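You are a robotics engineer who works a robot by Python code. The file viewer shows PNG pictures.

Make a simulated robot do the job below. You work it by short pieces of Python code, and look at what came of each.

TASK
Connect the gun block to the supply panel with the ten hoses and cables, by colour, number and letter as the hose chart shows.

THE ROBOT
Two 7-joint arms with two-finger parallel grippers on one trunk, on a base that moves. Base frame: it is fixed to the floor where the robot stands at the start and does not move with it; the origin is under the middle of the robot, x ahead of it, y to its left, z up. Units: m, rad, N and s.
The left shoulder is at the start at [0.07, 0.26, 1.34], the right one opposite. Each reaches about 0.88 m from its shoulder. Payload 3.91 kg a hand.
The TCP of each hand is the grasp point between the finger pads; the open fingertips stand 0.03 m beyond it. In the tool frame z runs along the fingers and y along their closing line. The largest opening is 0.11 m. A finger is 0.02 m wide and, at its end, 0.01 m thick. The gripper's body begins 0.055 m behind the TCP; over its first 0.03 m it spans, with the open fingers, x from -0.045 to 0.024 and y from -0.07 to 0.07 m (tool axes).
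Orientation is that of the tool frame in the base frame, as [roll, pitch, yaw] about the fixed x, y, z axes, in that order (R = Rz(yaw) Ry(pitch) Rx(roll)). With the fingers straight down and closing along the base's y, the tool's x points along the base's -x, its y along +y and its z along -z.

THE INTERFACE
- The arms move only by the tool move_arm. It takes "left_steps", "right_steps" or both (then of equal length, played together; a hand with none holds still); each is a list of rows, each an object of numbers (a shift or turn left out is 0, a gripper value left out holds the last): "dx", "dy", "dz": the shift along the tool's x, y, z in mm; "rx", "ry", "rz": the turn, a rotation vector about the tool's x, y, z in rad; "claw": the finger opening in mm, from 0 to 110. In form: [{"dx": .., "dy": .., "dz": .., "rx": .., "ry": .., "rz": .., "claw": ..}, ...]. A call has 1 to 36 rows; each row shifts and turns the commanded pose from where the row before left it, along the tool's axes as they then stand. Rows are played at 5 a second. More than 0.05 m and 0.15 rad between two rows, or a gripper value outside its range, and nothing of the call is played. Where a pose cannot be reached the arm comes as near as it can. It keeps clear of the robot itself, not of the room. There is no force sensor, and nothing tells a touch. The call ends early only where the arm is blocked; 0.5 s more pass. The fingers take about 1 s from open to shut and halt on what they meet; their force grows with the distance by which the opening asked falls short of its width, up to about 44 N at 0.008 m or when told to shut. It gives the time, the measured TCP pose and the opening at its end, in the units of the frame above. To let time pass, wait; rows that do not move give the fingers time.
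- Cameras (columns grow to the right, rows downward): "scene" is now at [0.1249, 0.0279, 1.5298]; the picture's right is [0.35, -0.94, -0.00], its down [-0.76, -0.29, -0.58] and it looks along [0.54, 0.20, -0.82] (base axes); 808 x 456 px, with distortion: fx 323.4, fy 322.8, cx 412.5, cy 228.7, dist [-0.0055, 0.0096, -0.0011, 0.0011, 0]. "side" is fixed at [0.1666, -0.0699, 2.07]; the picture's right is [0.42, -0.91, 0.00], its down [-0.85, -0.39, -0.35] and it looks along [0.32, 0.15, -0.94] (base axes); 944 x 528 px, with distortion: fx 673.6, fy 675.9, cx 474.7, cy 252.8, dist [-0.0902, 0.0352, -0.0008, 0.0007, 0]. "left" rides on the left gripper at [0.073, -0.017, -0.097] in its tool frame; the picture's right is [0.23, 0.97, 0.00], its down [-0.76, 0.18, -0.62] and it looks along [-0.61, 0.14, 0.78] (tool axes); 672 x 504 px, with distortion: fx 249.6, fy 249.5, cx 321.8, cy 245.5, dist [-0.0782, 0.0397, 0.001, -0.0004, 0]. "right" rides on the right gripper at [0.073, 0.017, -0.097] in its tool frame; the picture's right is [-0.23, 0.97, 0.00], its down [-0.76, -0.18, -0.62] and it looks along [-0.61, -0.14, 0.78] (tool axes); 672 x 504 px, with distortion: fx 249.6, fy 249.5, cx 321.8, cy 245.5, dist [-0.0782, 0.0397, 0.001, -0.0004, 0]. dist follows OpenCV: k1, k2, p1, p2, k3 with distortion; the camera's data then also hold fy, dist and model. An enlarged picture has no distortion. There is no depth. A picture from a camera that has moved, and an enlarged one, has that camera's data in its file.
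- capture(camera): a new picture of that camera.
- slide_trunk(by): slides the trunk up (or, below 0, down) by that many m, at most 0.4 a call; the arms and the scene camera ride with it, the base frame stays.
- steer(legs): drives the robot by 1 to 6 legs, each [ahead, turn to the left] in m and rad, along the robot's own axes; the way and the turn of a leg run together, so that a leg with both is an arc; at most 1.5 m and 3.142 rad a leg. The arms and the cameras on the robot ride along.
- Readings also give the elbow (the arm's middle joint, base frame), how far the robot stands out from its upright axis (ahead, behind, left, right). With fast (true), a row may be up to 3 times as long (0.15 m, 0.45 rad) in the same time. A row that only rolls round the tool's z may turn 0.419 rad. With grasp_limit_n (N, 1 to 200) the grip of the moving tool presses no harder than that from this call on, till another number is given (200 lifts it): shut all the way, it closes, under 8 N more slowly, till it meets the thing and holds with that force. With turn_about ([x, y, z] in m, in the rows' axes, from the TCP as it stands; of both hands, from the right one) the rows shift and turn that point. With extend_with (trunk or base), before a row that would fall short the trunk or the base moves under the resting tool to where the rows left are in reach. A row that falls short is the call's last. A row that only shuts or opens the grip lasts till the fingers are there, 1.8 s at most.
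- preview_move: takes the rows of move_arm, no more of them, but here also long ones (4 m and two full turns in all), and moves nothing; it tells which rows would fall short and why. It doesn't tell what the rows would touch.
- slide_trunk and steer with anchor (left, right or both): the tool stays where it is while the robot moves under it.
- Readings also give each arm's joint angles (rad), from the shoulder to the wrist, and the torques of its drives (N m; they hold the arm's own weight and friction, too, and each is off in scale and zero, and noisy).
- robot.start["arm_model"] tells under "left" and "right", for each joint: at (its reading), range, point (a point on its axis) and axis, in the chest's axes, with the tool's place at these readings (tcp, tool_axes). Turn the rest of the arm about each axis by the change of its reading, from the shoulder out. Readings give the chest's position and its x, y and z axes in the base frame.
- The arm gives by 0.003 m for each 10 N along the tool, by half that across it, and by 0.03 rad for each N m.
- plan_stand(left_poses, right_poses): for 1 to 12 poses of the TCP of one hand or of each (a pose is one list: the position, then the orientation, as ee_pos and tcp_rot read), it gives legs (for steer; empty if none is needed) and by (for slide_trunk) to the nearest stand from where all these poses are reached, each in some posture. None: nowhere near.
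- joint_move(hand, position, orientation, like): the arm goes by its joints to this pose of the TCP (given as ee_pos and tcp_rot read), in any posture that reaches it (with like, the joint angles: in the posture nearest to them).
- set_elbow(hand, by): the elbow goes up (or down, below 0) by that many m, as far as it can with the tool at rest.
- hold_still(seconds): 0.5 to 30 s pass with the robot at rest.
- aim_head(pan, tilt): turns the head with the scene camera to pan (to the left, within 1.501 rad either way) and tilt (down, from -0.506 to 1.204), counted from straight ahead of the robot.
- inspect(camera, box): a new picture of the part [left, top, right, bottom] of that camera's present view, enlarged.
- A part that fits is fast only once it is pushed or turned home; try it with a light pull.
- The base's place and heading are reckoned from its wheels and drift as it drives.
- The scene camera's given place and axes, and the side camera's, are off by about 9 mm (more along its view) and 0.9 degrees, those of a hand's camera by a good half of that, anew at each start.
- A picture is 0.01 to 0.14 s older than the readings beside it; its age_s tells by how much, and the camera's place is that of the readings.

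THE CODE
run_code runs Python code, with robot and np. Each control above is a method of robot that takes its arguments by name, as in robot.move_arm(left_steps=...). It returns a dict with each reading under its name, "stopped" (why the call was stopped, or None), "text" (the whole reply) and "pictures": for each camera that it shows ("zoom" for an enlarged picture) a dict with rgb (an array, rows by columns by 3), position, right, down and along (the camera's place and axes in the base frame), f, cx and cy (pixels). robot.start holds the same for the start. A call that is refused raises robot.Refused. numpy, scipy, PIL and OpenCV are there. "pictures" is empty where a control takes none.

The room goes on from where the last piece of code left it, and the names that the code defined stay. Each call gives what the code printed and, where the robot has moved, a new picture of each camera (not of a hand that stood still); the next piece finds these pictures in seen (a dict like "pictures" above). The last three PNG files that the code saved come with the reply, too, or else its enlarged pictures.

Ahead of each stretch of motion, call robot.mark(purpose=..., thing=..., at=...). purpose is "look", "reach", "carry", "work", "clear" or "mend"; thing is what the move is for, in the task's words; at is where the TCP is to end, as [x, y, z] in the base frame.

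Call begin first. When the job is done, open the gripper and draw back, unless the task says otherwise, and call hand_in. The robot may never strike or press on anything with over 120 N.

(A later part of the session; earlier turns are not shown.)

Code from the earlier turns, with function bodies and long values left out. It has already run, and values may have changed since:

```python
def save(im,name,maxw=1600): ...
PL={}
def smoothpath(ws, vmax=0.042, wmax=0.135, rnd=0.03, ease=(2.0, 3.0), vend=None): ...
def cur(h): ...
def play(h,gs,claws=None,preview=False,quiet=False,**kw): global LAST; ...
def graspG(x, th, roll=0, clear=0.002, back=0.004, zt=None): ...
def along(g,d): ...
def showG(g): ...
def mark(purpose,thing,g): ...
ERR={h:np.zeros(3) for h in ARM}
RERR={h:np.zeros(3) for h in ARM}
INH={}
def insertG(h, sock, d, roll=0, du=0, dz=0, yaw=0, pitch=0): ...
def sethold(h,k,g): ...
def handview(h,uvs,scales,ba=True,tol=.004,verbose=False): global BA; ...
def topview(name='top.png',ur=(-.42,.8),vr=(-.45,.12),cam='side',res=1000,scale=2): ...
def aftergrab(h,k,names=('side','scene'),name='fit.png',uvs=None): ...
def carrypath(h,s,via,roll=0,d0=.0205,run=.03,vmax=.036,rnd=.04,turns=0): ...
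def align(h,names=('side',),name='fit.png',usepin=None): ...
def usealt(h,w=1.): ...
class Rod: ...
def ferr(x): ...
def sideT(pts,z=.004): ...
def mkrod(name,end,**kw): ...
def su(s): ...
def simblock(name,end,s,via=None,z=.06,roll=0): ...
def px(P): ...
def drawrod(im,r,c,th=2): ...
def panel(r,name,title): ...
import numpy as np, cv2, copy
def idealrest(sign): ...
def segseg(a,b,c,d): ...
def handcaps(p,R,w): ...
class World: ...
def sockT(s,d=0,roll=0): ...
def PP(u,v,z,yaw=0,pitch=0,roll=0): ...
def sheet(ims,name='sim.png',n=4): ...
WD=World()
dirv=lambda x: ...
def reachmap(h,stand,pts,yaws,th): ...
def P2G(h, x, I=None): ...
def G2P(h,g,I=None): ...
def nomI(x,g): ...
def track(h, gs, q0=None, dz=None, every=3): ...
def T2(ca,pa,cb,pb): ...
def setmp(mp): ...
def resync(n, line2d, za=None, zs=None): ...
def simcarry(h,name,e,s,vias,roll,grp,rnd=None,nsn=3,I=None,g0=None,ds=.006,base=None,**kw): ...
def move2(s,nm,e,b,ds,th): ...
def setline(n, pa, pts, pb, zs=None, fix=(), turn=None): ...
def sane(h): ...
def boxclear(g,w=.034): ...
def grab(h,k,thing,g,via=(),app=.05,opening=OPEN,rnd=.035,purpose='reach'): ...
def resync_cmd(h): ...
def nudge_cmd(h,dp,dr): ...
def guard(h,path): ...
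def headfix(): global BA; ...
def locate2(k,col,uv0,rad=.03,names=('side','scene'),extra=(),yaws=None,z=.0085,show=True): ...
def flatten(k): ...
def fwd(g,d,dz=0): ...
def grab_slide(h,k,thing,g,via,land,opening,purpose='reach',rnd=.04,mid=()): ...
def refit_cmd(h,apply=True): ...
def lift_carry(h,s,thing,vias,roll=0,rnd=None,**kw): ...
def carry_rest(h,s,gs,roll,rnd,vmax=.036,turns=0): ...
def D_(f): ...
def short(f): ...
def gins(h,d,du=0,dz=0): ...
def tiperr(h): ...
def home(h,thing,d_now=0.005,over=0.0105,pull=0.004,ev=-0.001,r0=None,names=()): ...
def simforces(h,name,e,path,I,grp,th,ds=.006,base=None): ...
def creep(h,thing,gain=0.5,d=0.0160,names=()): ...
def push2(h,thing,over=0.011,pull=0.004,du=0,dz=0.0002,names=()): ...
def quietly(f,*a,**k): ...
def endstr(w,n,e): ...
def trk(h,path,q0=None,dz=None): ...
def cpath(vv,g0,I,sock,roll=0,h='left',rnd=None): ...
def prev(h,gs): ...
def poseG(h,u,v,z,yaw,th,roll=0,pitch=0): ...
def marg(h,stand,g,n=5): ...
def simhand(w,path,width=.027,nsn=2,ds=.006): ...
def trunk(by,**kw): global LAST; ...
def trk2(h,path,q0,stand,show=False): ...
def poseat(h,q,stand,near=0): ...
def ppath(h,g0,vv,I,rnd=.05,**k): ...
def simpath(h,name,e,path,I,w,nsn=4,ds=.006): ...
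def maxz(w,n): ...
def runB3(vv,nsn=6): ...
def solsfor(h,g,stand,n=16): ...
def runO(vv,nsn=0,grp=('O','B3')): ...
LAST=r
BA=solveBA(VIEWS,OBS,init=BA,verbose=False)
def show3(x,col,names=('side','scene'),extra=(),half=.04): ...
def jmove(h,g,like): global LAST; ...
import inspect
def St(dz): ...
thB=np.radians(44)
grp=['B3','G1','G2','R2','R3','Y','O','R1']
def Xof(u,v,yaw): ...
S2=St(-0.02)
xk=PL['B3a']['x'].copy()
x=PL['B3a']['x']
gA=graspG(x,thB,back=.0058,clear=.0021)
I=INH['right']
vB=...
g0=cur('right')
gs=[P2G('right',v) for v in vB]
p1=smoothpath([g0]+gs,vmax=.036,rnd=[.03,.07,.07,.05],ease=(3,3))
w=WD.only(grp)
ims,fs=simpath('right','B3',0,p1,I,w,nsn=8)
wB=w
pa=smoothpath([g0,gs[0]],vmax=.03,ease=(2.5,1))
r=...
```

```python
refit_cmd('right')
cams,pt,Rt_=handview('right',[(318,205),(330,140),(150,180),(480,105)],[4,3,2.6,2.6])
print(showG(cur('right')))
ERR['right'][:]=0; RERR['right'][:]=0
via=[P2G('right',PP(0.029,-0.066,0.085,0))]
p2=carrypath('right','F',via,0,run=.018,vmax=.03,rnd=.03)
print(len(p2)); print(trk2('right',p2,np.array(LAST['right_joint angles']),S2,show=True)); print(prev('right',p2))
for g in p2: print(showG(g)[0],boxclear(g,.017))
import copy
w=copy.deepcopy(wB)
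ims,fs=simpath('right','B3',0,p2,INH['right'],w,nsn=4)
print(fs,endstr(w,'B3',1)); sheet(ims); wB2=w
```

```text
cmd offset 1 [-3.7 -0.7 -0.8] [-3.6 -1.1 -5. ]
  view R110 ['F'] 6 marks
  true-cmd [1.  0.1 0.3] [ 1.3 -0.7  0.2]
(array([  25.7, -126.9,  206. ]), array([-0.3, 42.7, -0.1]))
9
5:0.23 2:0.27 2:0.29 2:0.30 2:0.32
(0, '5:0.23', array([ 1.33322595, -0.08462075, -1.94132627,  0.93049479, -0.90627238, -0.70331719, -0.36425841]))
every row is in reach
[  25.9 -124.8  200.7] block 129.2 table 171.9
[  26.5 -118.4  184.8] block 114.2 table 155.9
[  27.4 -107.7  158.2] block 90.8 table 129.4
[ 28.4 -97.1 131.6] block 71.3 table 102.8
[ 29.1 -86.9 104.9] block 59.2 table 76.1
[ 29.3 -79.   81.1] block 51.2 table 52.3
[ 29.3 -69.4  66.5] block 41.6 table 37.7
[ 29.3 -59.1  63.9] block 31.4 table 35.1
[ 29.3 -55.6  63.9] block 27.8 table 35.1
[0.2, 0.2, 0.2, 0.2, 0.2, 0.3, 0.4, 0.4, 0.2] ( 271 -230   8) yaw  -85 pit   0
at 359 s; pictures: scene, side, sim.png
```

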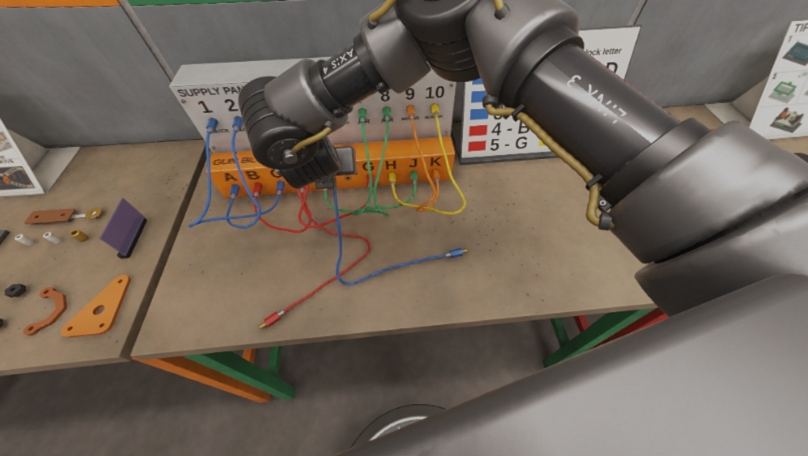

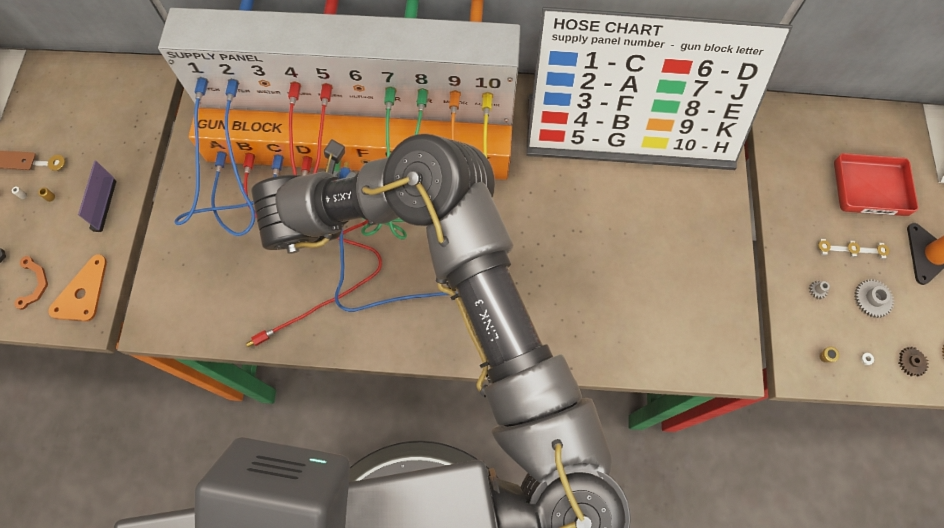

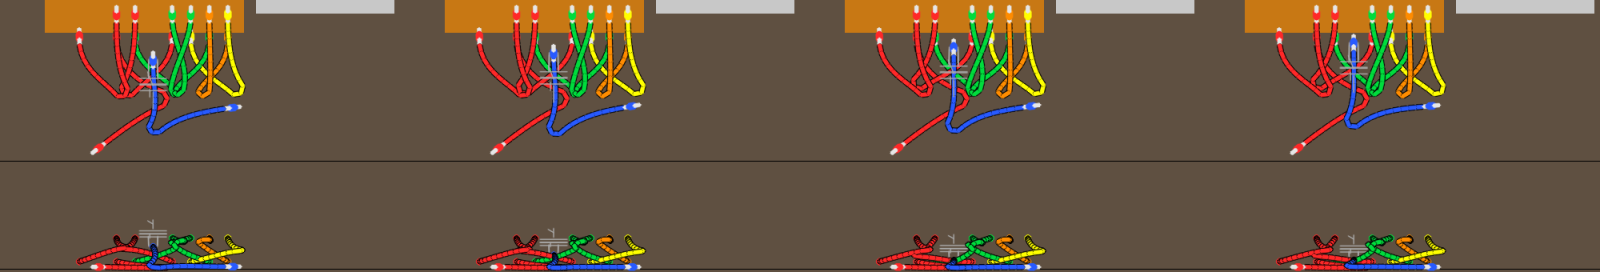

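```python
mark('carry','blue hose to gun block socket F',insertG('right','F',0,0))
r=play('right',p2)
align('right',names=())
print(tiperr('right')*1000)
```

```text
right t=360.8 stopped None err(table mm) [0.8 0.3 1.8] rot mrad [2.4 2.6 3.4] grip 17.3 q [ 1.4  -0.13 -2.15  0.96 -0.89 -0.57 -0.18]
  view R111 ['F'] 1 marks
  true-cmd [0.5 0.7 1.6] [2.7 1.7 3.1]
  tip-socket u 0.32 z 1.76, face gap 19.70, yaw 0.2 pitch 0.2
  in-hand shift(table mm) [ 0.05 -0.34 -0.04] deg [ 0.3 -0.1  1.7] y_tool -0.21 n 26 med 0.051 inl 1.00 sd [0.11 0.12 0.29] [0.4 0.7 1.1]
  tip-socket u 0.25 z 1.68, face gap 20.04, yaw 0.4 pitch 0.1
[-0.51408268 -1.63054087]
at 361 s; pictures: scene, right, side, fit.png
```

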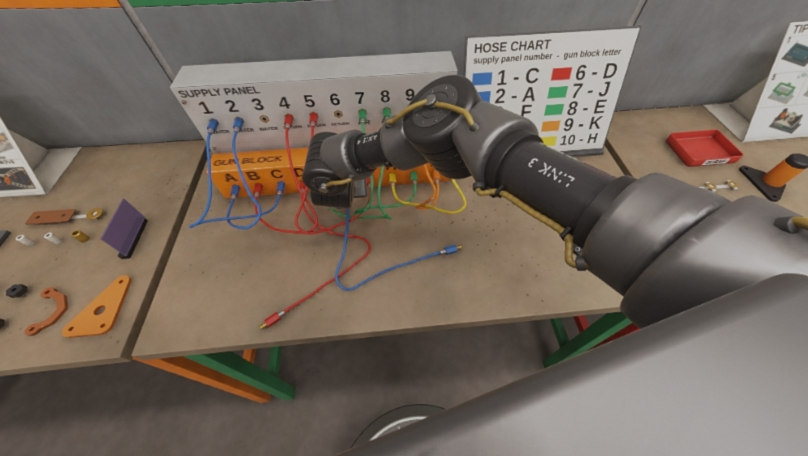

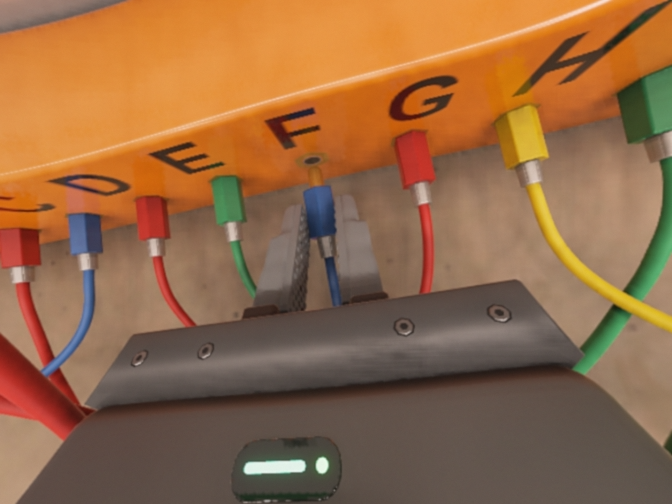

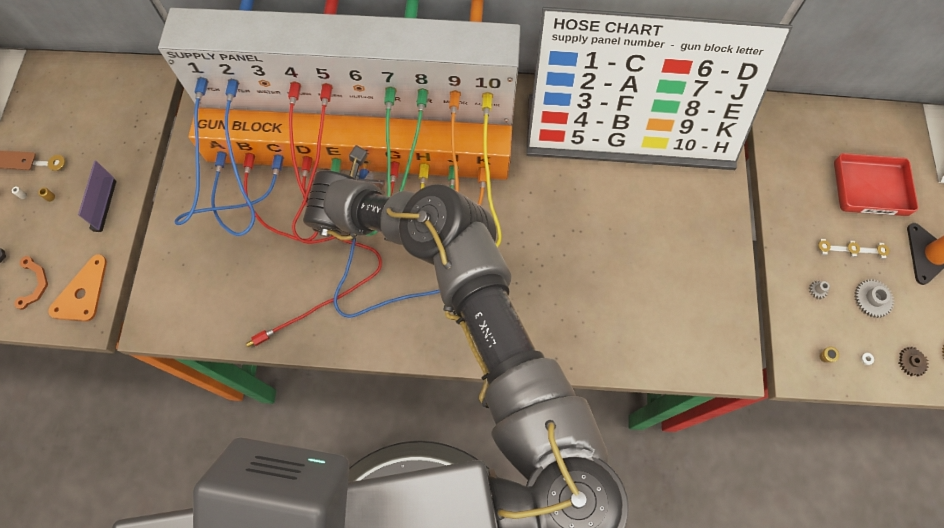

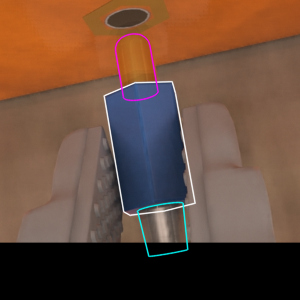

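```python
usealt('right',.5)
creep('right','blue hose into gun block socket F',gain=.7)
```

```text
view R112 ['F'] 1 marks
  true-cmd [ 1.7  0.3 -0.4] [4.1 4.4 8.8]
  tip-socket u 0.99 z -1.54, face gap 16.47, yaw 0.3 pitch 0.1
  in-hand shift(table mm) [ 0.01 -0.19 -0.02] deg [ 0.2 -0.1  1.5] y_tool -0.22 n 26 med 0.038 inl 1.00 sd [0.11 0.12 0.29] [0.4 0.7 0.9]
  tip-socket u 0.88 z -1.60, face gap 16.67, yaw 0.6 pitch 0.0
  next correction [-1.33  1.62]
at 362 s; pictures: scene, right, side, fit.png
```

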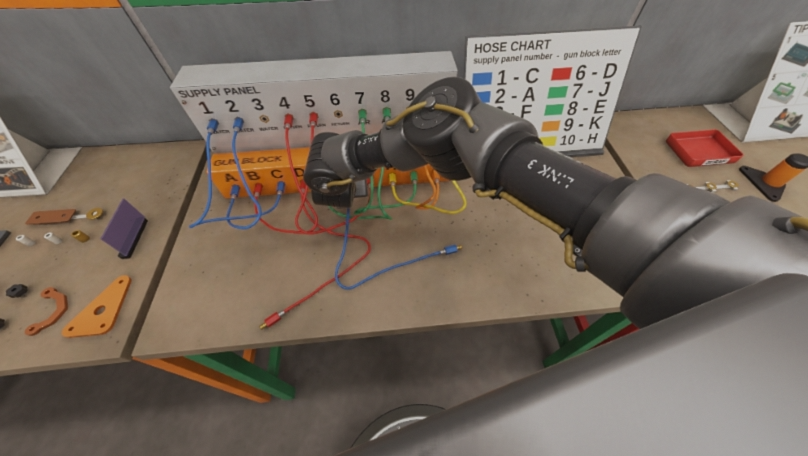

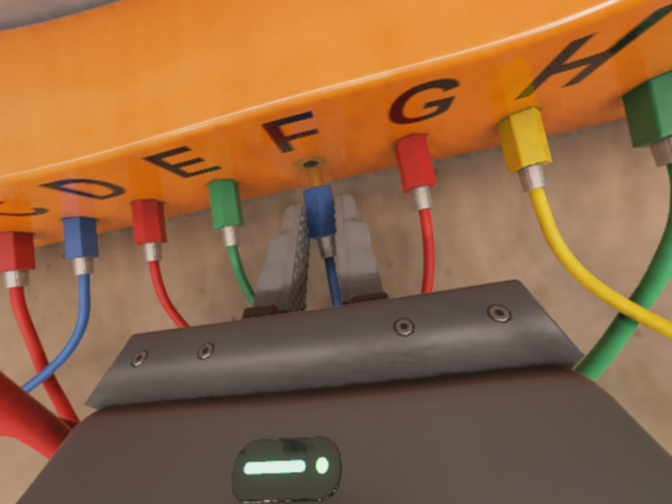

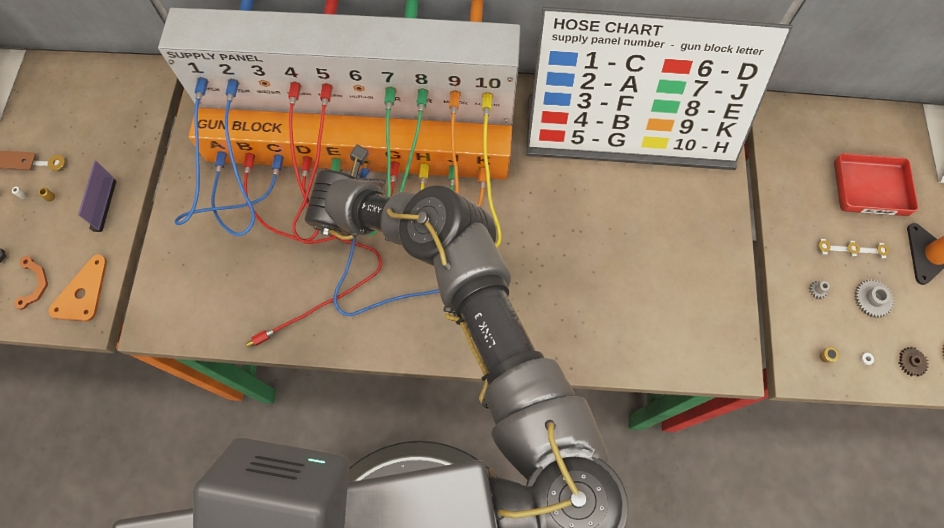

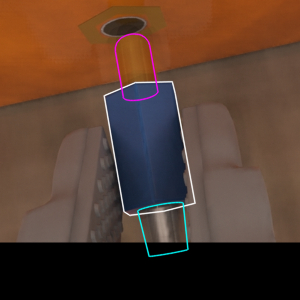

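```python
usealt('right',.5)
e=tiperr('right'); print(e*1000)
ok=push2('right','blue hose into gun block socket F',du=-.35*e[0],dz=-.33*e[1],over=.0115,pull=.0055)
print(ok)
```

```text
[-1.38430245  1.61330318]
  entered: gap 6.4
  pressed: gap 0.0 force [-1.5 20.5 -1. ]
  pulled: gap 0.3 force [ 2.9 -3.  -1.3]
  view R113 [] 0 marks
  true-cmd [1.2 5.2 0.5] [5.1 6.  8. ]
  in-hand shift(table mm) [ 0.04 -0.18  0.03] deg [ 0.3 -0.1  0.8] y_tool -0.19 n 26 med 0.053 inl 1.00 sd [0.14 0.15 0.44] [0.5 1.1 1. ]
  tip-socket u -0.17 z 0.43, face gap 0.50, yaw 0.3 pitch -0.0
True
at 365 s; pictures: scene, right, side, seat.png
```

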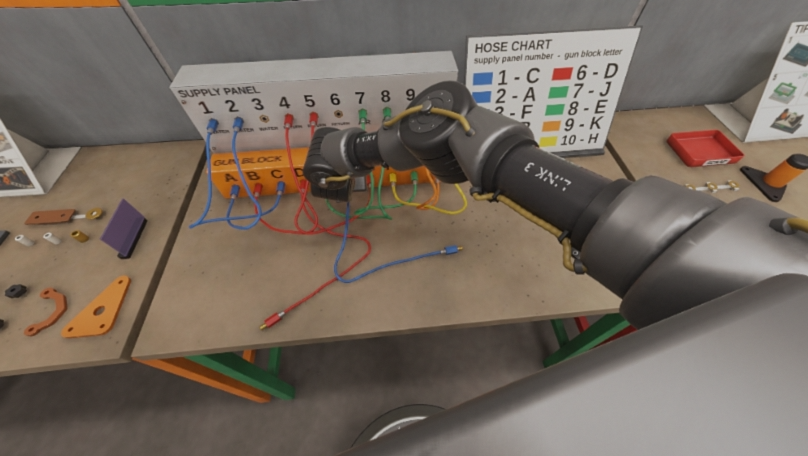

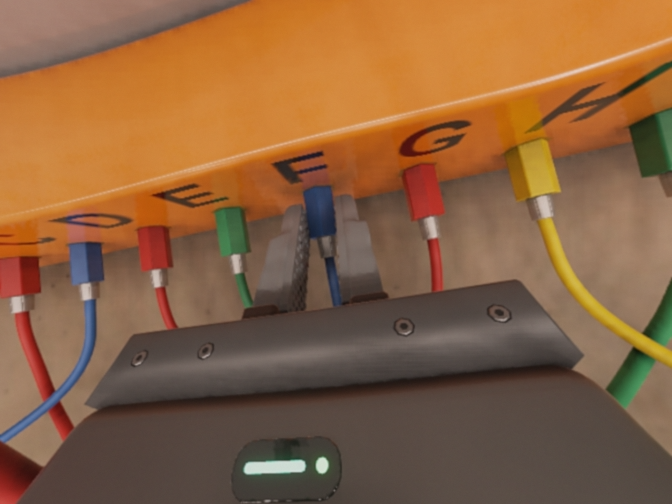

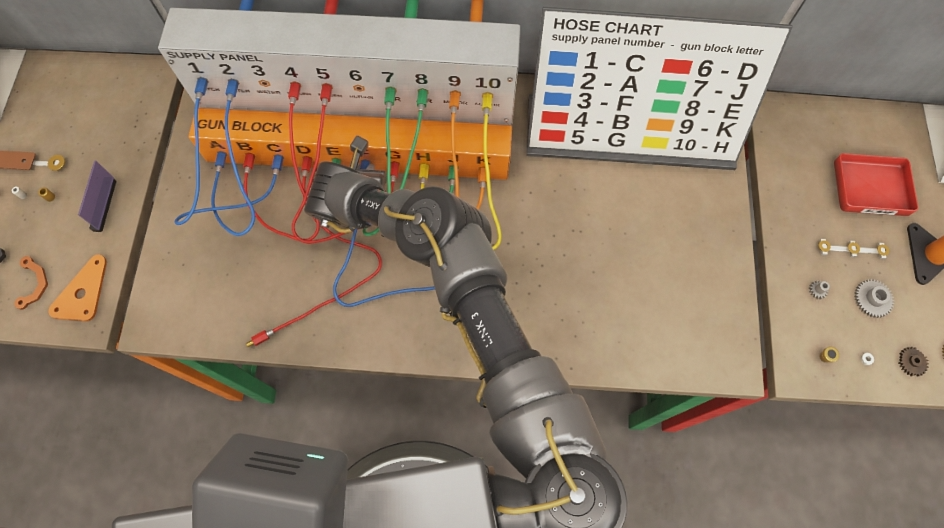

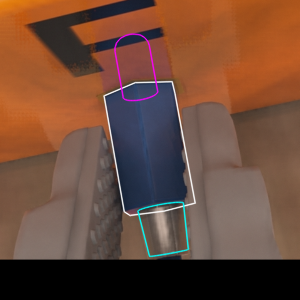

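```python
print(short(headfix))
headfix()
xr=locate2('R3b','red',(-0.127,-0.355),0.02,show=True)
import shutil; shutil.copy('loc.png','loc_r.png')
xb=locate2('B3b','blue',(0.265,-0.23),0.04,names=('scene',),show=True)
topview('top.png',cam='scene',ur=(-0.35,0.45))
```

```text
HEADUV GET_ITER: LOAD_FAST_AND_CLEAR:uv list0 GET_ITER: <L1> FOR_ITER:to L2 =>uv zat #'scene' uv #3 call3 LIST_APPEND: JUMP_BACKWARD:to L1 <L2> END_FOR: ; =>zs =>uv NV #0 [] #1 op+= []= #'S%d' NV #0 [] op% =>key addview key #'scene' zs #0.003 #('tol',) callkw4 =>got 
 solveBA VIEWS OBS BA #False #('init', 'verbose') callkw4 =>GBA zip OBS BA #'r' [] call2 GET_ITER: LOAD_FAST_AND_CLEAR:o LOAD_FAST_AND_CLEAR:r list0 GET_ITER: <L3> FOR_ITER:to L5 UNPACK_SEQUENCE: =>o, r np .abs r call1 .max call0 #3 cmpbool(>) ifto L4 JUMP_BACKWARD:to L3 <L4> o LIST_APPEND: JUMP_BACKWARD:to L3 <L5> END_FOR: ; =>bad =>o =>r 
 bad ifnotto L9 OBS GET_ITER: LOAD_FAST_AND_CLEAR:o list0 GET_ITER: <L6> FOR_ITER:to L8 =>ldo, o bad CONTAINS_OP: ifto L7 JUMP_BACKWARD:to L6 <L7> o LIST_APPEND: JUMP_BACKWARD:to L6 <L8> END_FOR: ; =>o OBS #None #None STORE_SLICE: 
 <L9> key SV #0 []= len got call1 RET ; =>uv RERAISE: ; =>r =>o RERAISE: ; =>o RERAISE:
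  scores [1.62, 1.6]
  R3b [-128.4 -355.4    5.7] [124.2  -0.2   0.2] n 349 med 0.021 inl 0.95 sd [0.03 0.07 0.15]
  scores [1.6]
  B3b [ 268.1 -224.7    8.5] [-86.3  -0.1  26.2] n 152 med 0.243 inl 0.51 sd [0.26 0.08 0.4 ]
at 365 s; pictures: loc_r.png, loc.png, top.png
```

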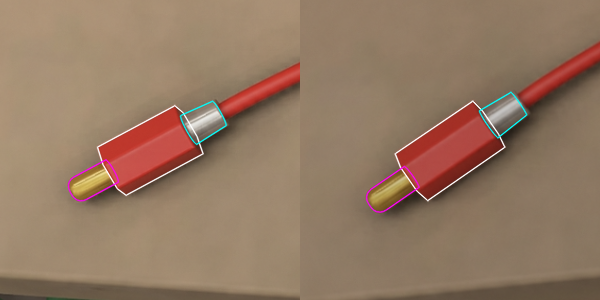

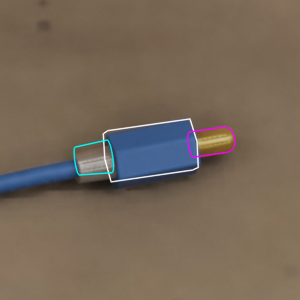

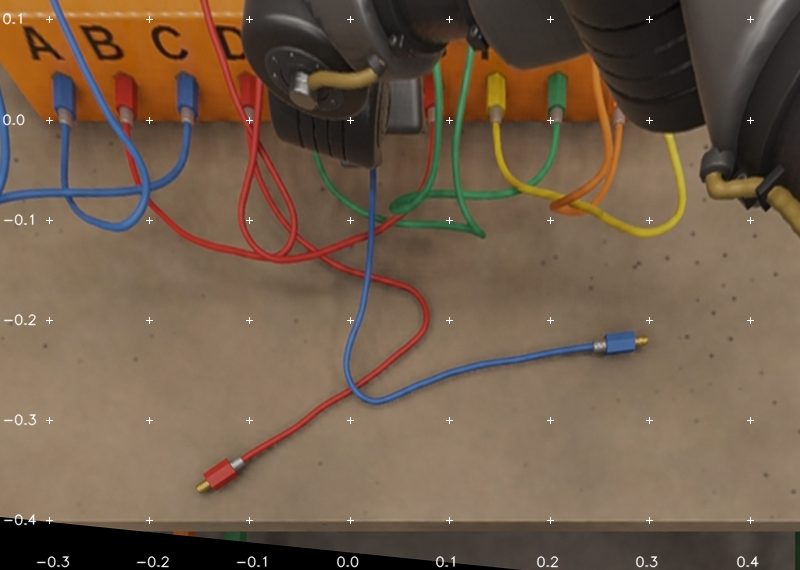

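```python
w=copy.deepcopy(wB2)
w.move2('B3',0,sockT('F'),.006,np.radians(43)); w.hand=None; w.hold=None; w.last=None; w.settle(20)
print(endstr(w,'B3',0),endstr(w,'B3',1),endstr(w,'R3',1),list(w.fix.keys()))
WD.merge(w)
xr=locate2('R3b','red',(-0.127,-0.355),0.01,names=('side',),show=False)
PL['R3b']['x'][2]=BA['g'][8]+.0083; PL['R3b']['x'][4]=0
qR=np.array(LAST['right_joint angles'])
for th in [36,42,48]:
    g=graspG(PL['R3b']['x'],np.radians(th),back=.005); I=nomI(PL['R3b']['x'],g)
    print(th,'right',[(round(s[0],2),np.round(s[1],2).tolist()) for s in solsfor('right',g,S2,12)][:3])
    print(th,'left',[(round(s[0],2),np.round(s[1],2).tolist()) for s in solsfor('left',g,S2,12)][:3], '6 left %.2f'%marg('left',S2,P2G('left',sockT('6',-.012),I),8))
print(qR.round(2))
save(WD.draw(),'wd.png')
```

```text
(  29  -14  42) yaw    0 pit  -2 ( 268 -227   8) yaw  -91 pit  -0 (-146 -363   8) yaw  128 pit   0 [('R3', 0), ('G1', 1), ('R1', 0), ('R1', 1), ('R2', 0), ('R2', 1), ('G2', 0), ('G2', 1), ('G1', 0), ('Y', 0), ('Y', 1), ('O', 1), ('O', 0), ('B3', 0)]
  scores [1.62]
  R3b [-127.5 -356.     8.5] [124.2  -0.4  -0.6] n 167 med 0.017 inl 0.95 sd [0.05 0.16 0.4 ]
36 right [(np.float64(0.29), [1.09, -0.11, -1.55, 1.08, -0.97, 0.01, -2.46])]
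36 left [(np.float64(0.13), [1.49, -0.19, -2.44, 1.33, -1.33, 0.32, 1.83])] 6 left -1.00
42 right [(np.float64(0.32), [1.23, -0.08, -1.92, 1.17, -0.56, 0.27, -2.21])]
42 left [(np.float64(0.03), [1.45, -0.29, -2.54, 1.18, -1.38, 0.42, 1.76])] 6 left 0.06
48 right [(np.float64(0.36), [1.17, -0.04, -1.87, 1.14, -0.54, 0.32, -2.29]), (np.float64(0.35), [0.98, -0.05, -1.43, 1.04, -0.93, 0.13, -2.62]), (np.float64(0.03), [0.64, -0.32, -0.22, 0.76, -1.44, -0.84, 2.97])]
48 left [] 6 left 0.16
[ 1.39 -0.14 -2.15  0.86 -0.85 -0.52 -0.24]
at 365 s; pictures: wd.png
```

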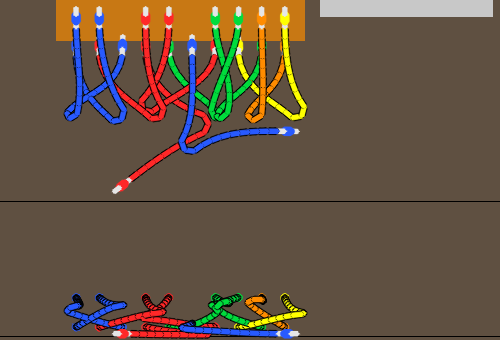

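```python
thR=np.radians(44)
gR=graspG(PL['R3b']['x'],thR,back=.005); IR=nomI(PL['R3b']['x'],gR)
print(showG(gR))
grp2=['B3','G1','G2','R2','R3','R1','B2']
vR=[PP(-0.118,-0.348,0.06,120),PP(-0.08,-0.31,0.20,80),PP(0.0,-0.20,0.26,25),PP(0.029,-0.06,0.215,0)]
qg=solsfor('right',gR,S2,12)[0][1]
p=cpath(vR,gR,IR,'6',0,'right'); print(len(p)); print(trk2('right',p,qg,S2,show=True))
wr,ims,_=simcarry('right','R3',1,'6',vR,0,grp2,I=IR,g0=gR,nsn=7)
print(endstr(wr,'B3',1)); sheet(ims)
```

```text
(array([-111.8, -345.3,   30.1]), array([124.2,  44. ,   0. ]))
24
2:0.36 2:0.46 2:0.56 5:0.53 5:0.42 5:0.32 5:0.23 5:0.22 5:0.26 5:0.29 2:0.31 2:0.29
(0, '5:0.21', array([ 1.60104126, -0.10869867, -1.96154439,  0.81458421, -1.01253881, -0.42647053, -0.39872555]))
  B3 fixed | [ 261 -220    8] [-89   0   0]
  G1 fixed | fixed
  G2 fixed | fixed
  R2 fixed | fixed
  R3 fixed | fixed
  R1 fixed | fixed
  B2 fixed | fixed
  rows 24 max contact 2.90
( 261 -220   8) yaw  -89 pit  -0
at 365 s; pictures: sim.png
```

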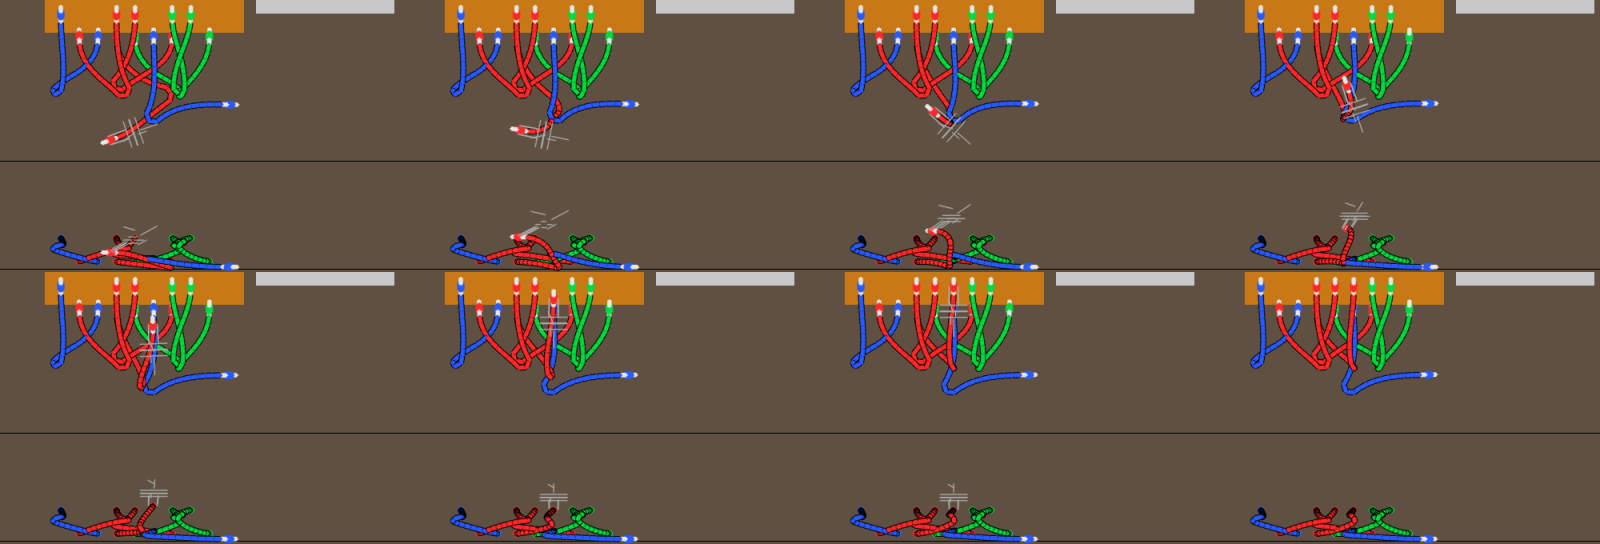

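```python
thL=np.radians(46)
def simB3b(base,vv,nsn=3,roll=0):
    p=base.plug('B3',1); x=Xof(p[0],p[1],np.degrees(p[3]))
    g=graspG(x,thL,back=.005); I=nomI(x,g)
    return simcarry('left','B3',1,'3',vv,roll,grp2,I=I,g0=g,nsn=nsn,base=base)+(g,I)
vL=[PP(0.25,-0.235,0.06,-88),PP(0.13,-0.29,0.19,-70),PP(-0.06,-0.24,0.26,-30),PP(-0.145,-0.07,0.22,0)]
w1a,ims1,pL,gL,IL=simB3b(wr,vL,nsn=7)
w2a,ims2,_,_,_=simB3b(WD,vL,nsn=3)
w2b,ims3,_=simcarry('right','R3',1,'6',vR,0,grp2,I=IR,g0=gR,nsn=3,base=w2a)
sheet(ims1+ims2+ims3)
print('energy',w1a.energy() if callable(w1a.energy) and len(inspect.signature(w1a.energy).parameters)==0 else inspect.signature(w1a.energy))
```

```text
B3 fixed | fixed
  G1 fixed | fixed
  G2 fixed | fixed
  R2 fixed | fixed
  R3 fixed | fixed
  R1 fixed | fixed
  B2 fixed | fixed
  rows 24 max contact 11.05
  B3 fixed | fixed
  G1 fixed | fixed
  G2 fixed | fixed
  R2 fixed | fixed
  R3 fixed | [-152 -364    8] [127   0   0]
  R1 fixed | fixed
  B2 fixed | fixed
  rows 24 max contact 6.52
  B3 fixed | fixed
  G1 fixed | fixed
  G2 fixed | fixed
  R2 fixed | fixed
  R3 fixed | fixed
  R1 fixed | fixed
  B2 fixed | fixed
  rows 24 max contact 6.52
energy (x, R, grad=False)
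at 365 s; pictures: sim.png
```

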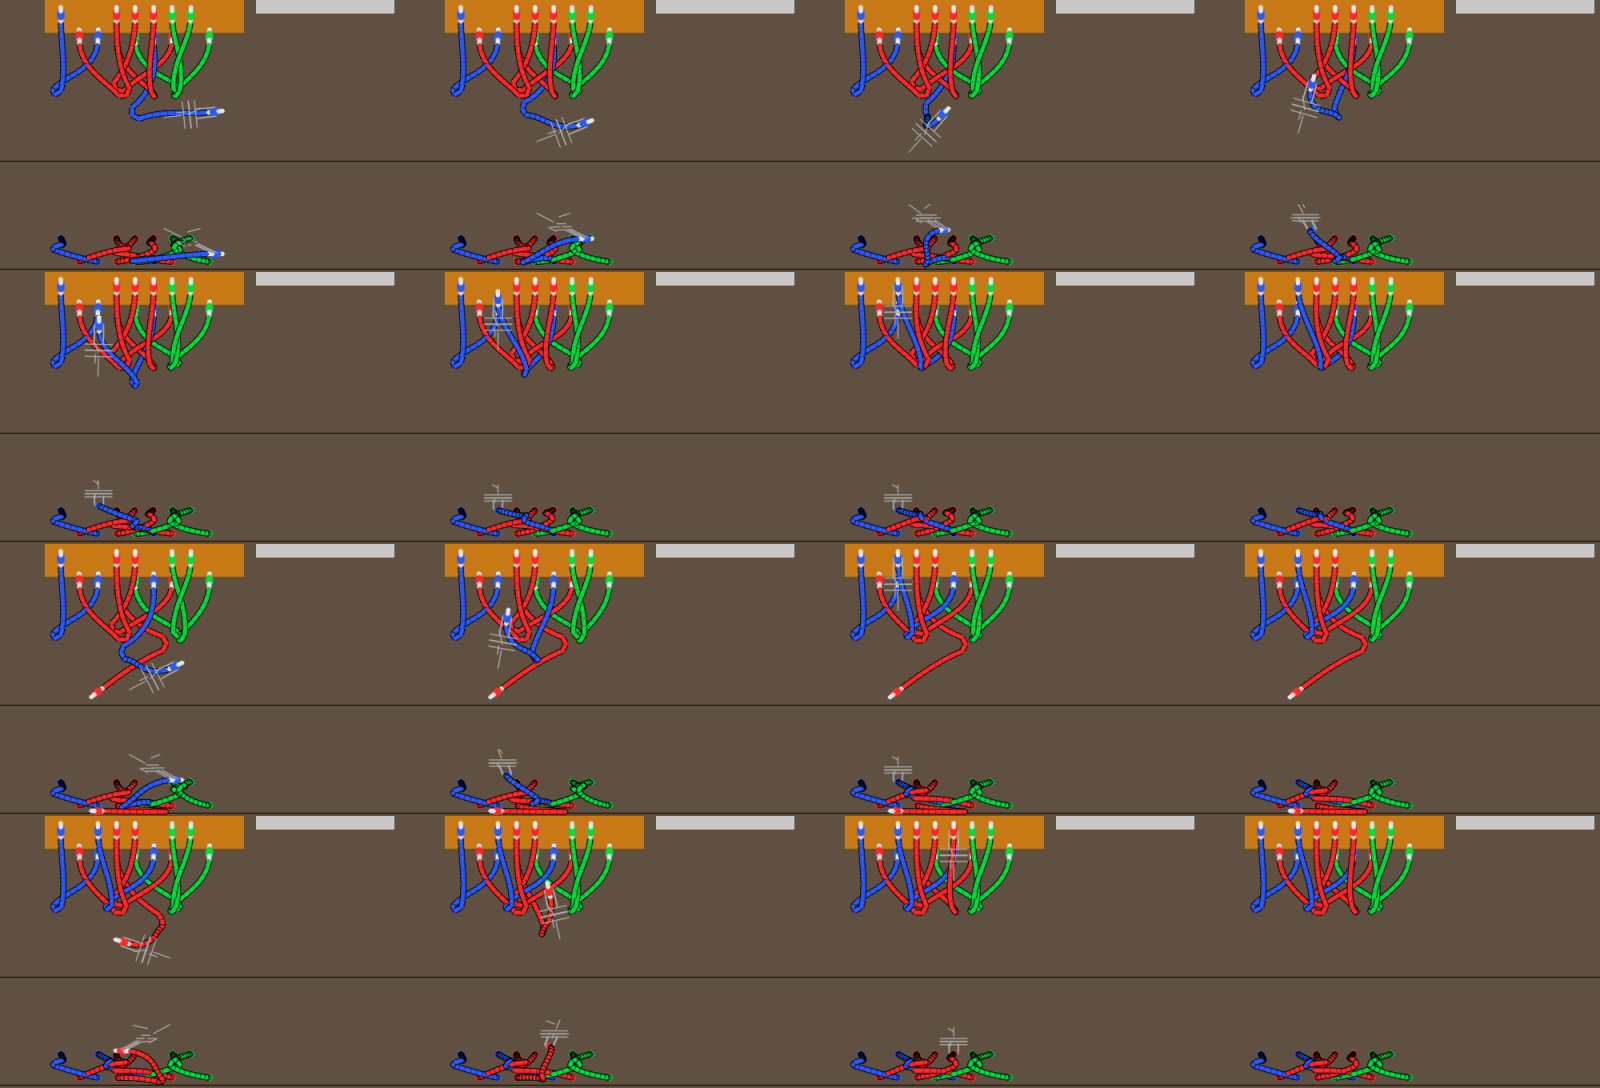

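```python
def fullpath(h,vv,g,I,s,roll=0,rnd=None):
    p=cpath(vv,g,I,s,roll,h,rnd)
    return p+[P2G(h,sockT(s,d,np.radians(roll)),I) for d in (.013,.006,0)]
def runB(base,vv,roll=0,ds=.004,nsn=4):
    w=base.only(grp2); p=w.plug('B3',1); x=Xof(p[0],p[1],np.degrees(p[3]))
    g=graspG(x,thL,back=.005); I=nomI(x,g)
    ims,fs=simpath('left','B3',1,fullpath('left',vv,g,I,'3',roll),I,w,nsn=nsn,ds=ds)
    w.hand=None; w.hold=None; w.last=None; w.settle(10); w.maxf=0; w.settle(3)
    print(fs,'final %.2f'%w.maxf)
    return w,ims+[w.draw()]
wA,iA=runB(wr,vL)
wB_,iB=runB(WD,vL)
big=lambda im: cv2.resize(im[:, :330],None,fx=2,fy=2)
sheet([big(iA[-3]),big(iA[-1]),big(iB[-3]),big(iB[-1])],n=2)
print(short(World.energy)[:3000])
```

```text
[11.0, 0.6, 0.3, 0.2, 0.2, 0.2, 0.3, 0.4, 0.5, 0.5, 0.5, 0.5, 0.5, 0.5, 0.5, 0.4, 0.4, 0.5, 0.5, 0.5, 0.6, 0.6, 0.6, 0.6, 0.6, 0.6, 0.6] final 0.60
[6.5, 0.2, 0.3, 0.3, 0.3, 0.3, 0.4, 0.4, 0.4, 0.4, 0.4, 0.4, 0.4, 0.4, 0.4, 0.4, 0.4, 0.3, 0.3, 0.3, 0.2, 0.2, 0.2, 0.2, 0.2, 0.2, 0.2] final 0.17
s .pts x, R call2 UNPACK_SEQUENCE: =>X, J len x call1 =>n np .einsum #'rnji,rnjk->rnik' s .rest np .einsum #'rnji,rnjk->rnik' R #None #None BUILD_SLICE: #None #-1 BUILD_SLICE: tup2 [] R #None #None BUILD_SLICE: #1 #None BUILD_SLICE: tup2 [] call3 call3 =>rel Rot .from_matrix rel .reshape #-1 #3 #3 call3 call1 .as_rotvec call0 .reshape n #-1 #3 call3 =>th 
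 #500.0 =>kc #0.5 s .k th op* th op* .sum call0 op* #9.81 _m X #(Ellipsis, 2) [] op* .sum call0 op* op+ =>ldE, X .reshape #-1 #3 call2 =>Xf np .tile _rad n call2 =>rad np .zeros_like Xf call1 =>g #9.81 np .tile _m n call2 op* g #None #None BUILD_SLICE: #2 tup2 []= np .zeros len Xf call1 #3 #3 tup3 call1 =>H 
 np .maximum #0 rad, Xf #None #None BUILD_SLICE: #2 tup2 [] op- call2 Xf #None #None BUILD_SLICE: #1 tup2 [] #-0.402 cmp> op* Xf #None #None BUILD_SLICE: #2 tup2 [] #-0.012 cmp> op* =>ldpen, E #0.5 kc op* pen #2 op** .sum call0 op* op+= =>ldE, g #None #None BUILD_SLICE: #2 tup2 [] kc, pen op* op-= []= H #None #None BUILD_SLICE: #2 #2 tup3 [] kc, pen #0 cmp> op* op+= []= pen, s STORE_ATTR:pen 
 #((0, 0.1, -0.31, 0.31), (0.07, 0.28, -0.31, 0.31), (0.06, 0.3, 0.35, 0.78)) GET_ITER: <L1> EXTENDED_ARG: FOR_ITER:to L3 UNPACK_SEQUENCE: =>v0 =>z1 =>u0 =>u1 
 np .stack Xf #None #None BUILD_SLICE: #1 tup2 [] v0 op- z1 Xf #None #None BUILD_SLICE: #2 tup2 [] op- Xf #None #None BUILD_SLICE: #0 tup2 [] u0 op- u1 Xf #None #None BUILD_SLICE: #0 tup2 [] op- list4 #1 call2 rad #None #None BUILD_SLICE: #None tup2 [] op+ =>D np .maximum #0 D .min #1 call1 call2 s .col op* =>p 
 p .any call0 ifto L2 JUMP_BACKWARD:to L1 
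 <L2> np .array list0 #(0, -1.0, 0) LIST_EXTEND: list0 #(0, 0, 1) LIST_EXTEND: list0 #(-1, 0, 0) LIST_EXTEND: list0 #(1, 0, 0) LIST_EXTEND: list4 call1 D .argmin #1 call1 [] =>nn E #0.5 kc op* p p op* .sum call0 op* op+= =>ldE, g kc p #None #None BUILD_SLICE: #None tup2 [] op* nn op* op-= =>ldg, H kc p #0 cmp> #None #None BUILD_SLICE: #None #None tup3 [] op* nn #None #None BUILD_SLICE: #None #None BUILD_SLICE: #None tup3 [] op* nn #None #None BUILD_SLICE: #None #None #None BUILD_SLICE: tup3 [] op* op+= =>H EXTENDED_ARG: JUMP_BACKWARD:to L1 
 <L3> END_FOR: ; 
 Xf, s .Xp #None n NP op* BINARY_SLICE: op- #None #None BUILD_SLICE: #None #2 BUILD_SLICE: tup2 [] =>d np .sqrt d d op* .sum #1 call1 #1e-08 op+ call1 =>nr s .mu s .fn .ravel call0 op* =>f E f nr op* .sum call0 op+= =>E f nr op/ =>c g #None #None BUILD_SLICE: #None #2 BUILD_SLICE: tup2 [] c #None #None BUILD_SLICE: #None tup2 [] d op* op+= []= H #None #None BUILD_SLICE: #0 #0 tup3 [] c op+= []= H #None #None BUILD_SLICE: #1 #1 tup3 [] c op+= []= 
 s .fix .items call0 GET_ITER: <L4> FOR_ITER:to L5 UNPACK_SEQUENCE: UNPACK_SEQUENCE: =>nm =>e =>tg 
 s .names .index nm call1 NP op* _cor e [] op+ =>ix Xf ix [] tg op- =>er E #150.0 er er op* .sum call0 op* op+= =>ldE, g ix [] #300 er op* op+= []= H ix [] #300 np .eye #3 call1 op* op+= []= JUMP_BACKWARD:to L4 
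 <L5> END_FOR: ; 
 s .allX X, s .hand call2 =>Xa s .cc Xa call1 UNPACK_SEQUENCE: =>I =>W =>
at 365 s; pictures: sim.png
```

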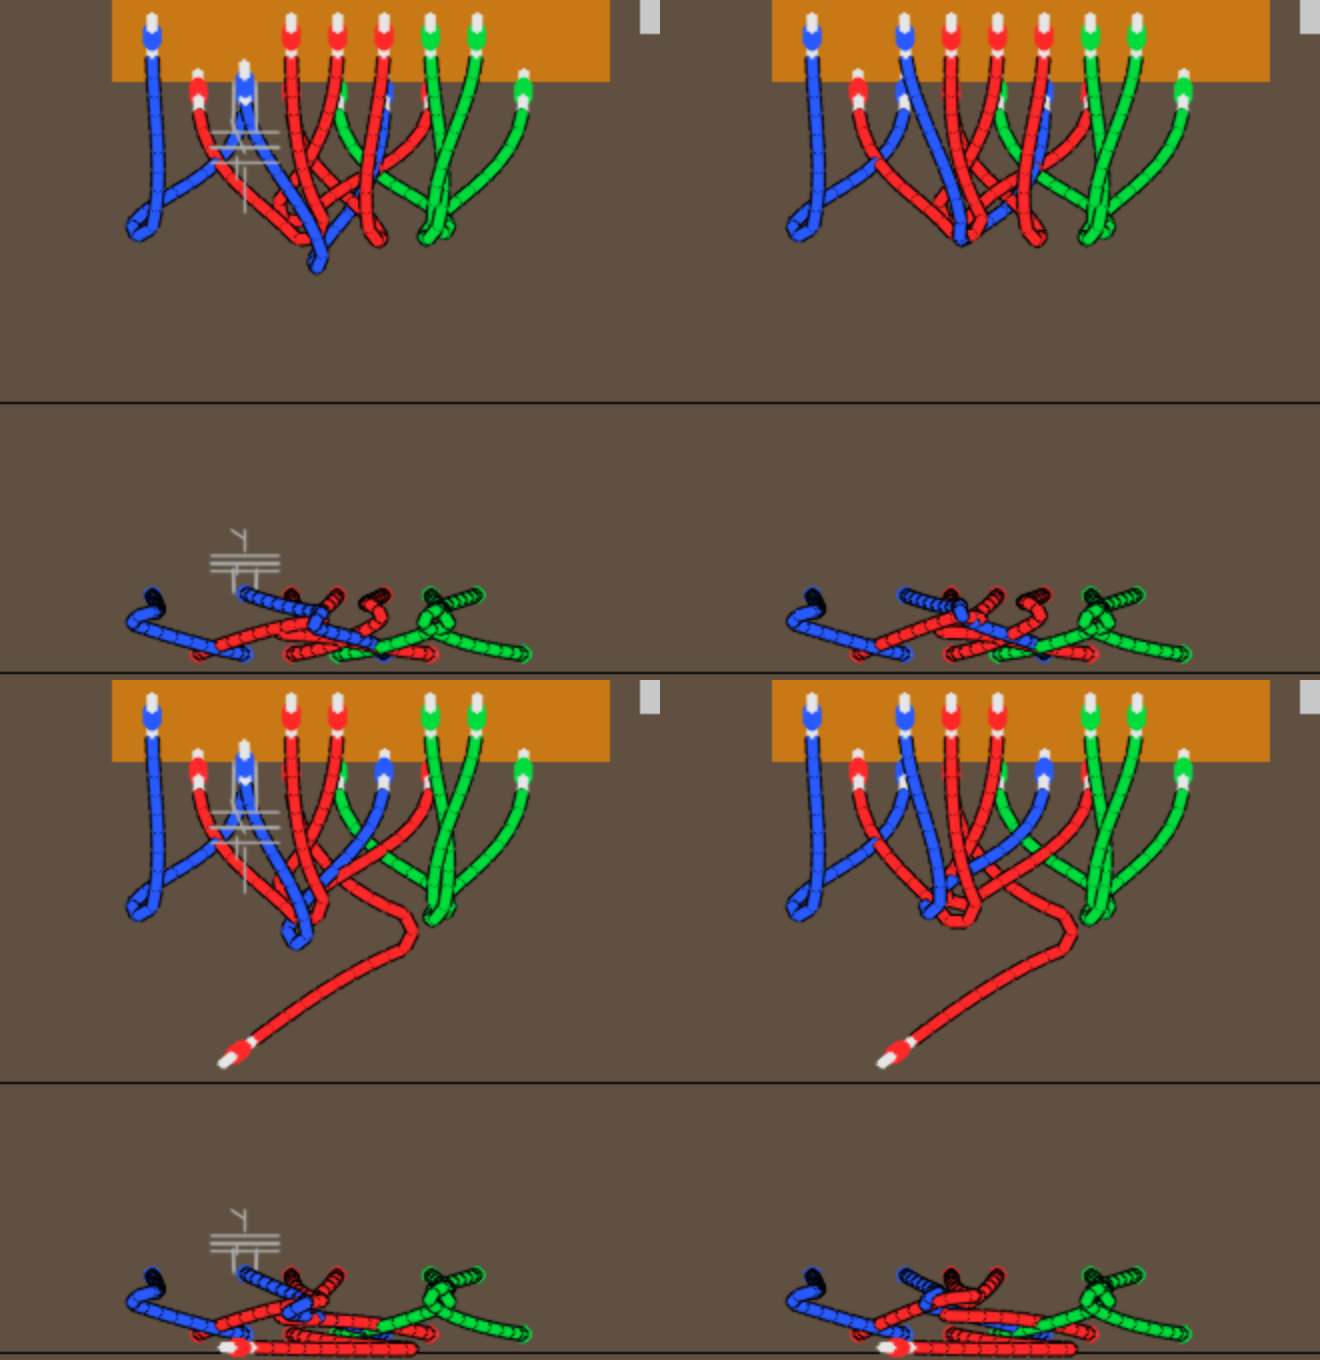

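```python
def runR(base,vv,rnd=None,ds=.004,nsn=5,mu=None):
    w=base.only(grp2)
    if mu is not None: w.muh=mu
    ims,fs=simpath('right','R3',1,fullpath('right',vv,gR,IR,'6',0,rnd),IR,w,nsn=nsn,ds=ds)
    w.hand=None; w.hold=None; w.last=None; w.settle(10)
    print('   ',fs[1:],endstr(w,'B3',1))
    return w,ims+[w.draw()]
print(WD.mu,WD.muh)
varR={'a':vR,
 'b':[PP(-0.128,-0.354,0.06,122),PP(-0.15,-0.31,0.19,85),PP(-0.08,-0.19,0.26,35),PP(0.029,-0.06,0.215,0)],
 'c':[PP(-0.135,-0.354,0.05,120),PP(-0.19,-0.30,0.13,85),PP(-0.11,-0.20,0.25,40),PP(0.029,-0.06,0.22,0)]}
al=[];WR={}
for k,v in varR.items():
    p=cpath(v,gR,IR,'6',0,'right'); print(k,len(p),end=' '); print('    ',trk2('right',p,qg,S2,show=True)[:2])
    WR[k],ims=runR(WD,v); al+=[i[:, :330] for i in ims]
sheet(al,n=6)
```

```text
0.27 0.4
a 24 2:0.36 2:0.46 2:0.56 5:0.53 5:0.42 5:0.32 5:0.23 5:0.22 5:0.26 5:0.29 2:0.31 2:0.29
     (0, '5:0.21')
    [0.3, 0.3, 0.3, 0.3, 0.3, 0.3, 0.3, 0.3, 0.4, 0.4, 0.4, 0.4, 0.3, 0.3, 0.3, 0.3, 0.3, 0.3, 0.3, 0.3, 0.3, 0.3, 0.3, 0.3, 0.3, 0.3] ( 259 -217   8) yaw  -88 pit  -0
b 23 2:0.35 2:0.42 2:0.45 2:0.44 2:0.44 5:0.33 5:0.22 5:0.20 5:0.20 5:0.27 2:0.32 2:0.31
     (0, '5:0.20')
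    [0.3, 0.3, 0.3, 0.2, 0.3, 0.3, 0.3, 0.3, 0.3, 0.3, 0.3, 0.3, 0.3, 0.3, 0.3, 0.3, 0.3, 0.3, 0.3, 0.2, 0.2, 0.2, 0.2, 0.2, 0.2] ( 259 -218   8) yaw  -88 pit  -0
c 23 2:0.35 2:0.39 2:0.38 2:0.35 2:0.37 5:0.31 5:0.16 5:0.15 5:0.15 5:0.25 2:0.32 2:0.31
     (0, '5:0.14')
    [0.3, 0.3, 0.3, 0.3, 0.3, 0.3, 0.3, 0.2, 0.2, 0.2, 0.2, 0.2, 0.2, 0.2, 0.2, 0.2, 0.2, 0.2, 0.2, 0.2, 0.2, 0.2, 0.2, 0.2, 0.2] ( 258 -218   8) yaw  -88 pit  -0
at 365 s; pictures: sim.png
```

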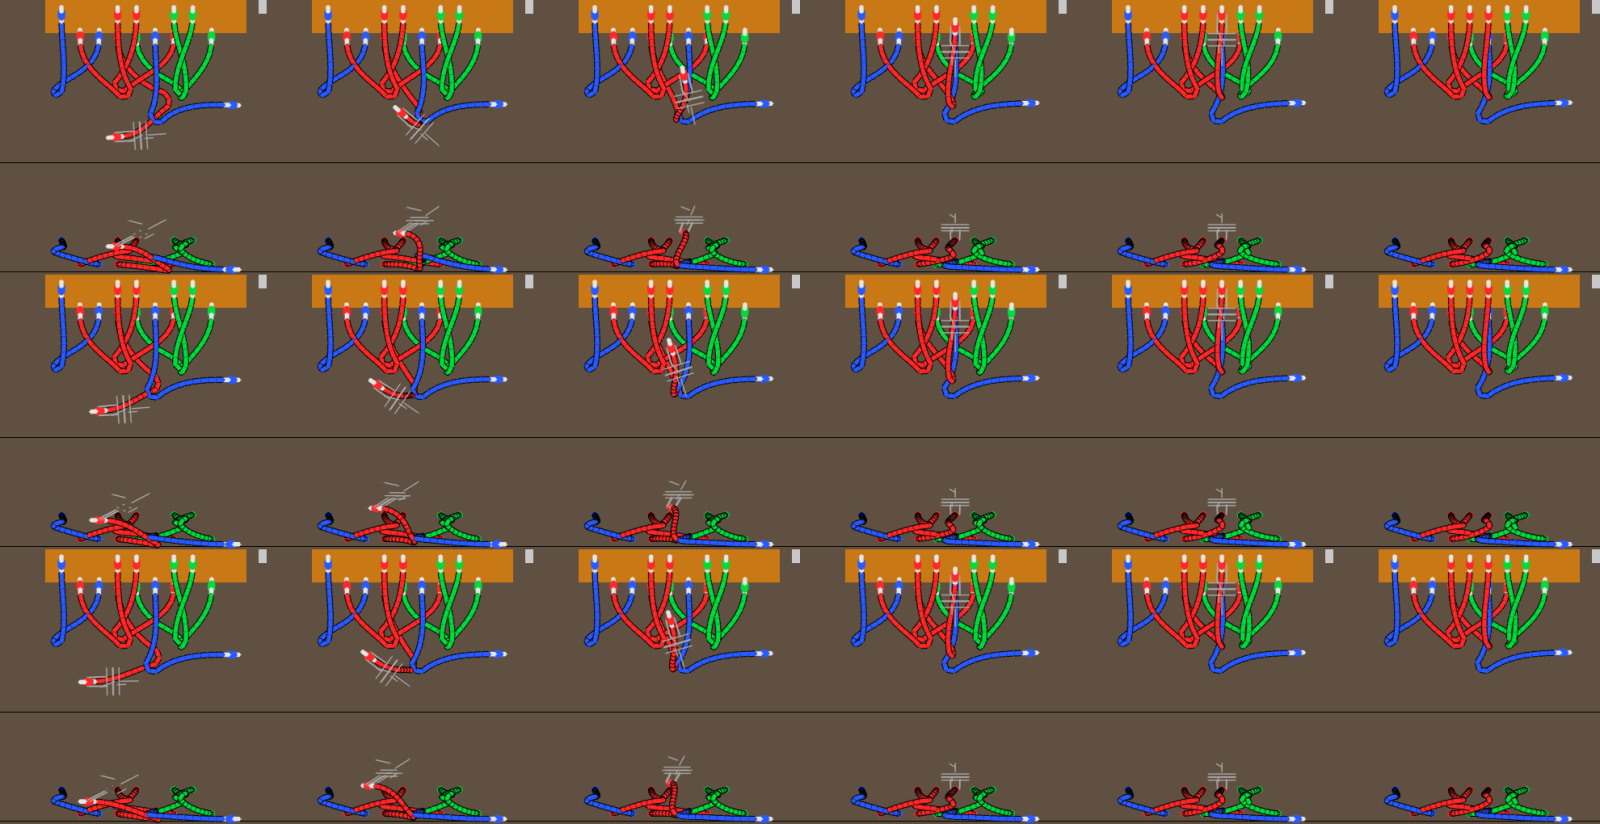

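```python
gF=cur('right')
def path_toR(g1):
    return smoothpath([g1,along(gF,-.165),poseG('right',0.0,-0.26,0.195,55,44),poseG('right',-0.055,-0.305,0.115,116,44),along(gR,-.042)],rnd=[.04,.06,.03],ease=(1.2,3.5))
pp=path_toR(along(gF,-.045))
print(len(pp),trk2('right',pp,np.array(LAST['right_joint angles']),S2,show=True))
w=WD.only(grp2+['O','Y']); ims=simhand(w,[gF,along(gF,-.02),along(gF,-.045)]+pp+[gR],width=.028,nsn=4)
print(endstr(w,'B3',1),endstr(w,'R3',1)); sheet(ims)
print(prev('right',[along(gF,-.045)]+pp))
```

```text
2:0.30 5:0.09 5:0.20 5:0.37 4:0.46 4:0.43 4:0.52 4:0.65 2:0.68 2:0.54 2:0.43
22 (0, '5:0.09', array([ 1.2703183 ,  0.01830665, -1.87701297,  1.28035282, -0.58204671,  0.27831086, -2.20754975]))
  hand forces [2.9, 0.3, 0.3, 0.3, 0.3, 0.3, 0.3, 0.3, 0.3, 0.3, 0.3, 0.3, 0.3, 0.3, 0.3, 0.3, 0.3, 0.3, 0.3, 0.3, 0.3, 0.3, 0.3, 0.3, 0.3]
( 260 -222   8) yaw  -89 pit  -0 (-150 -364   8) yaw  127 pit   0
Traceback (most recent call last):
  File "code235", line 8, in <module>
    print(prev('right',[along(gF,-.045)]+pp))
          ~~~~^^^^^^^^^^^^^^^^^^^^^^^^^^^^^^
  File "code123", line 4, in prev
    with contextlib.redirect_stdout(b): r=play(h,gs,preview=True)
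                                          ~~~~^^^^^^^^^^^^^^^^^^^
TypeError: 'World' object is not callable
at 365 s; pictures: sim.png
```

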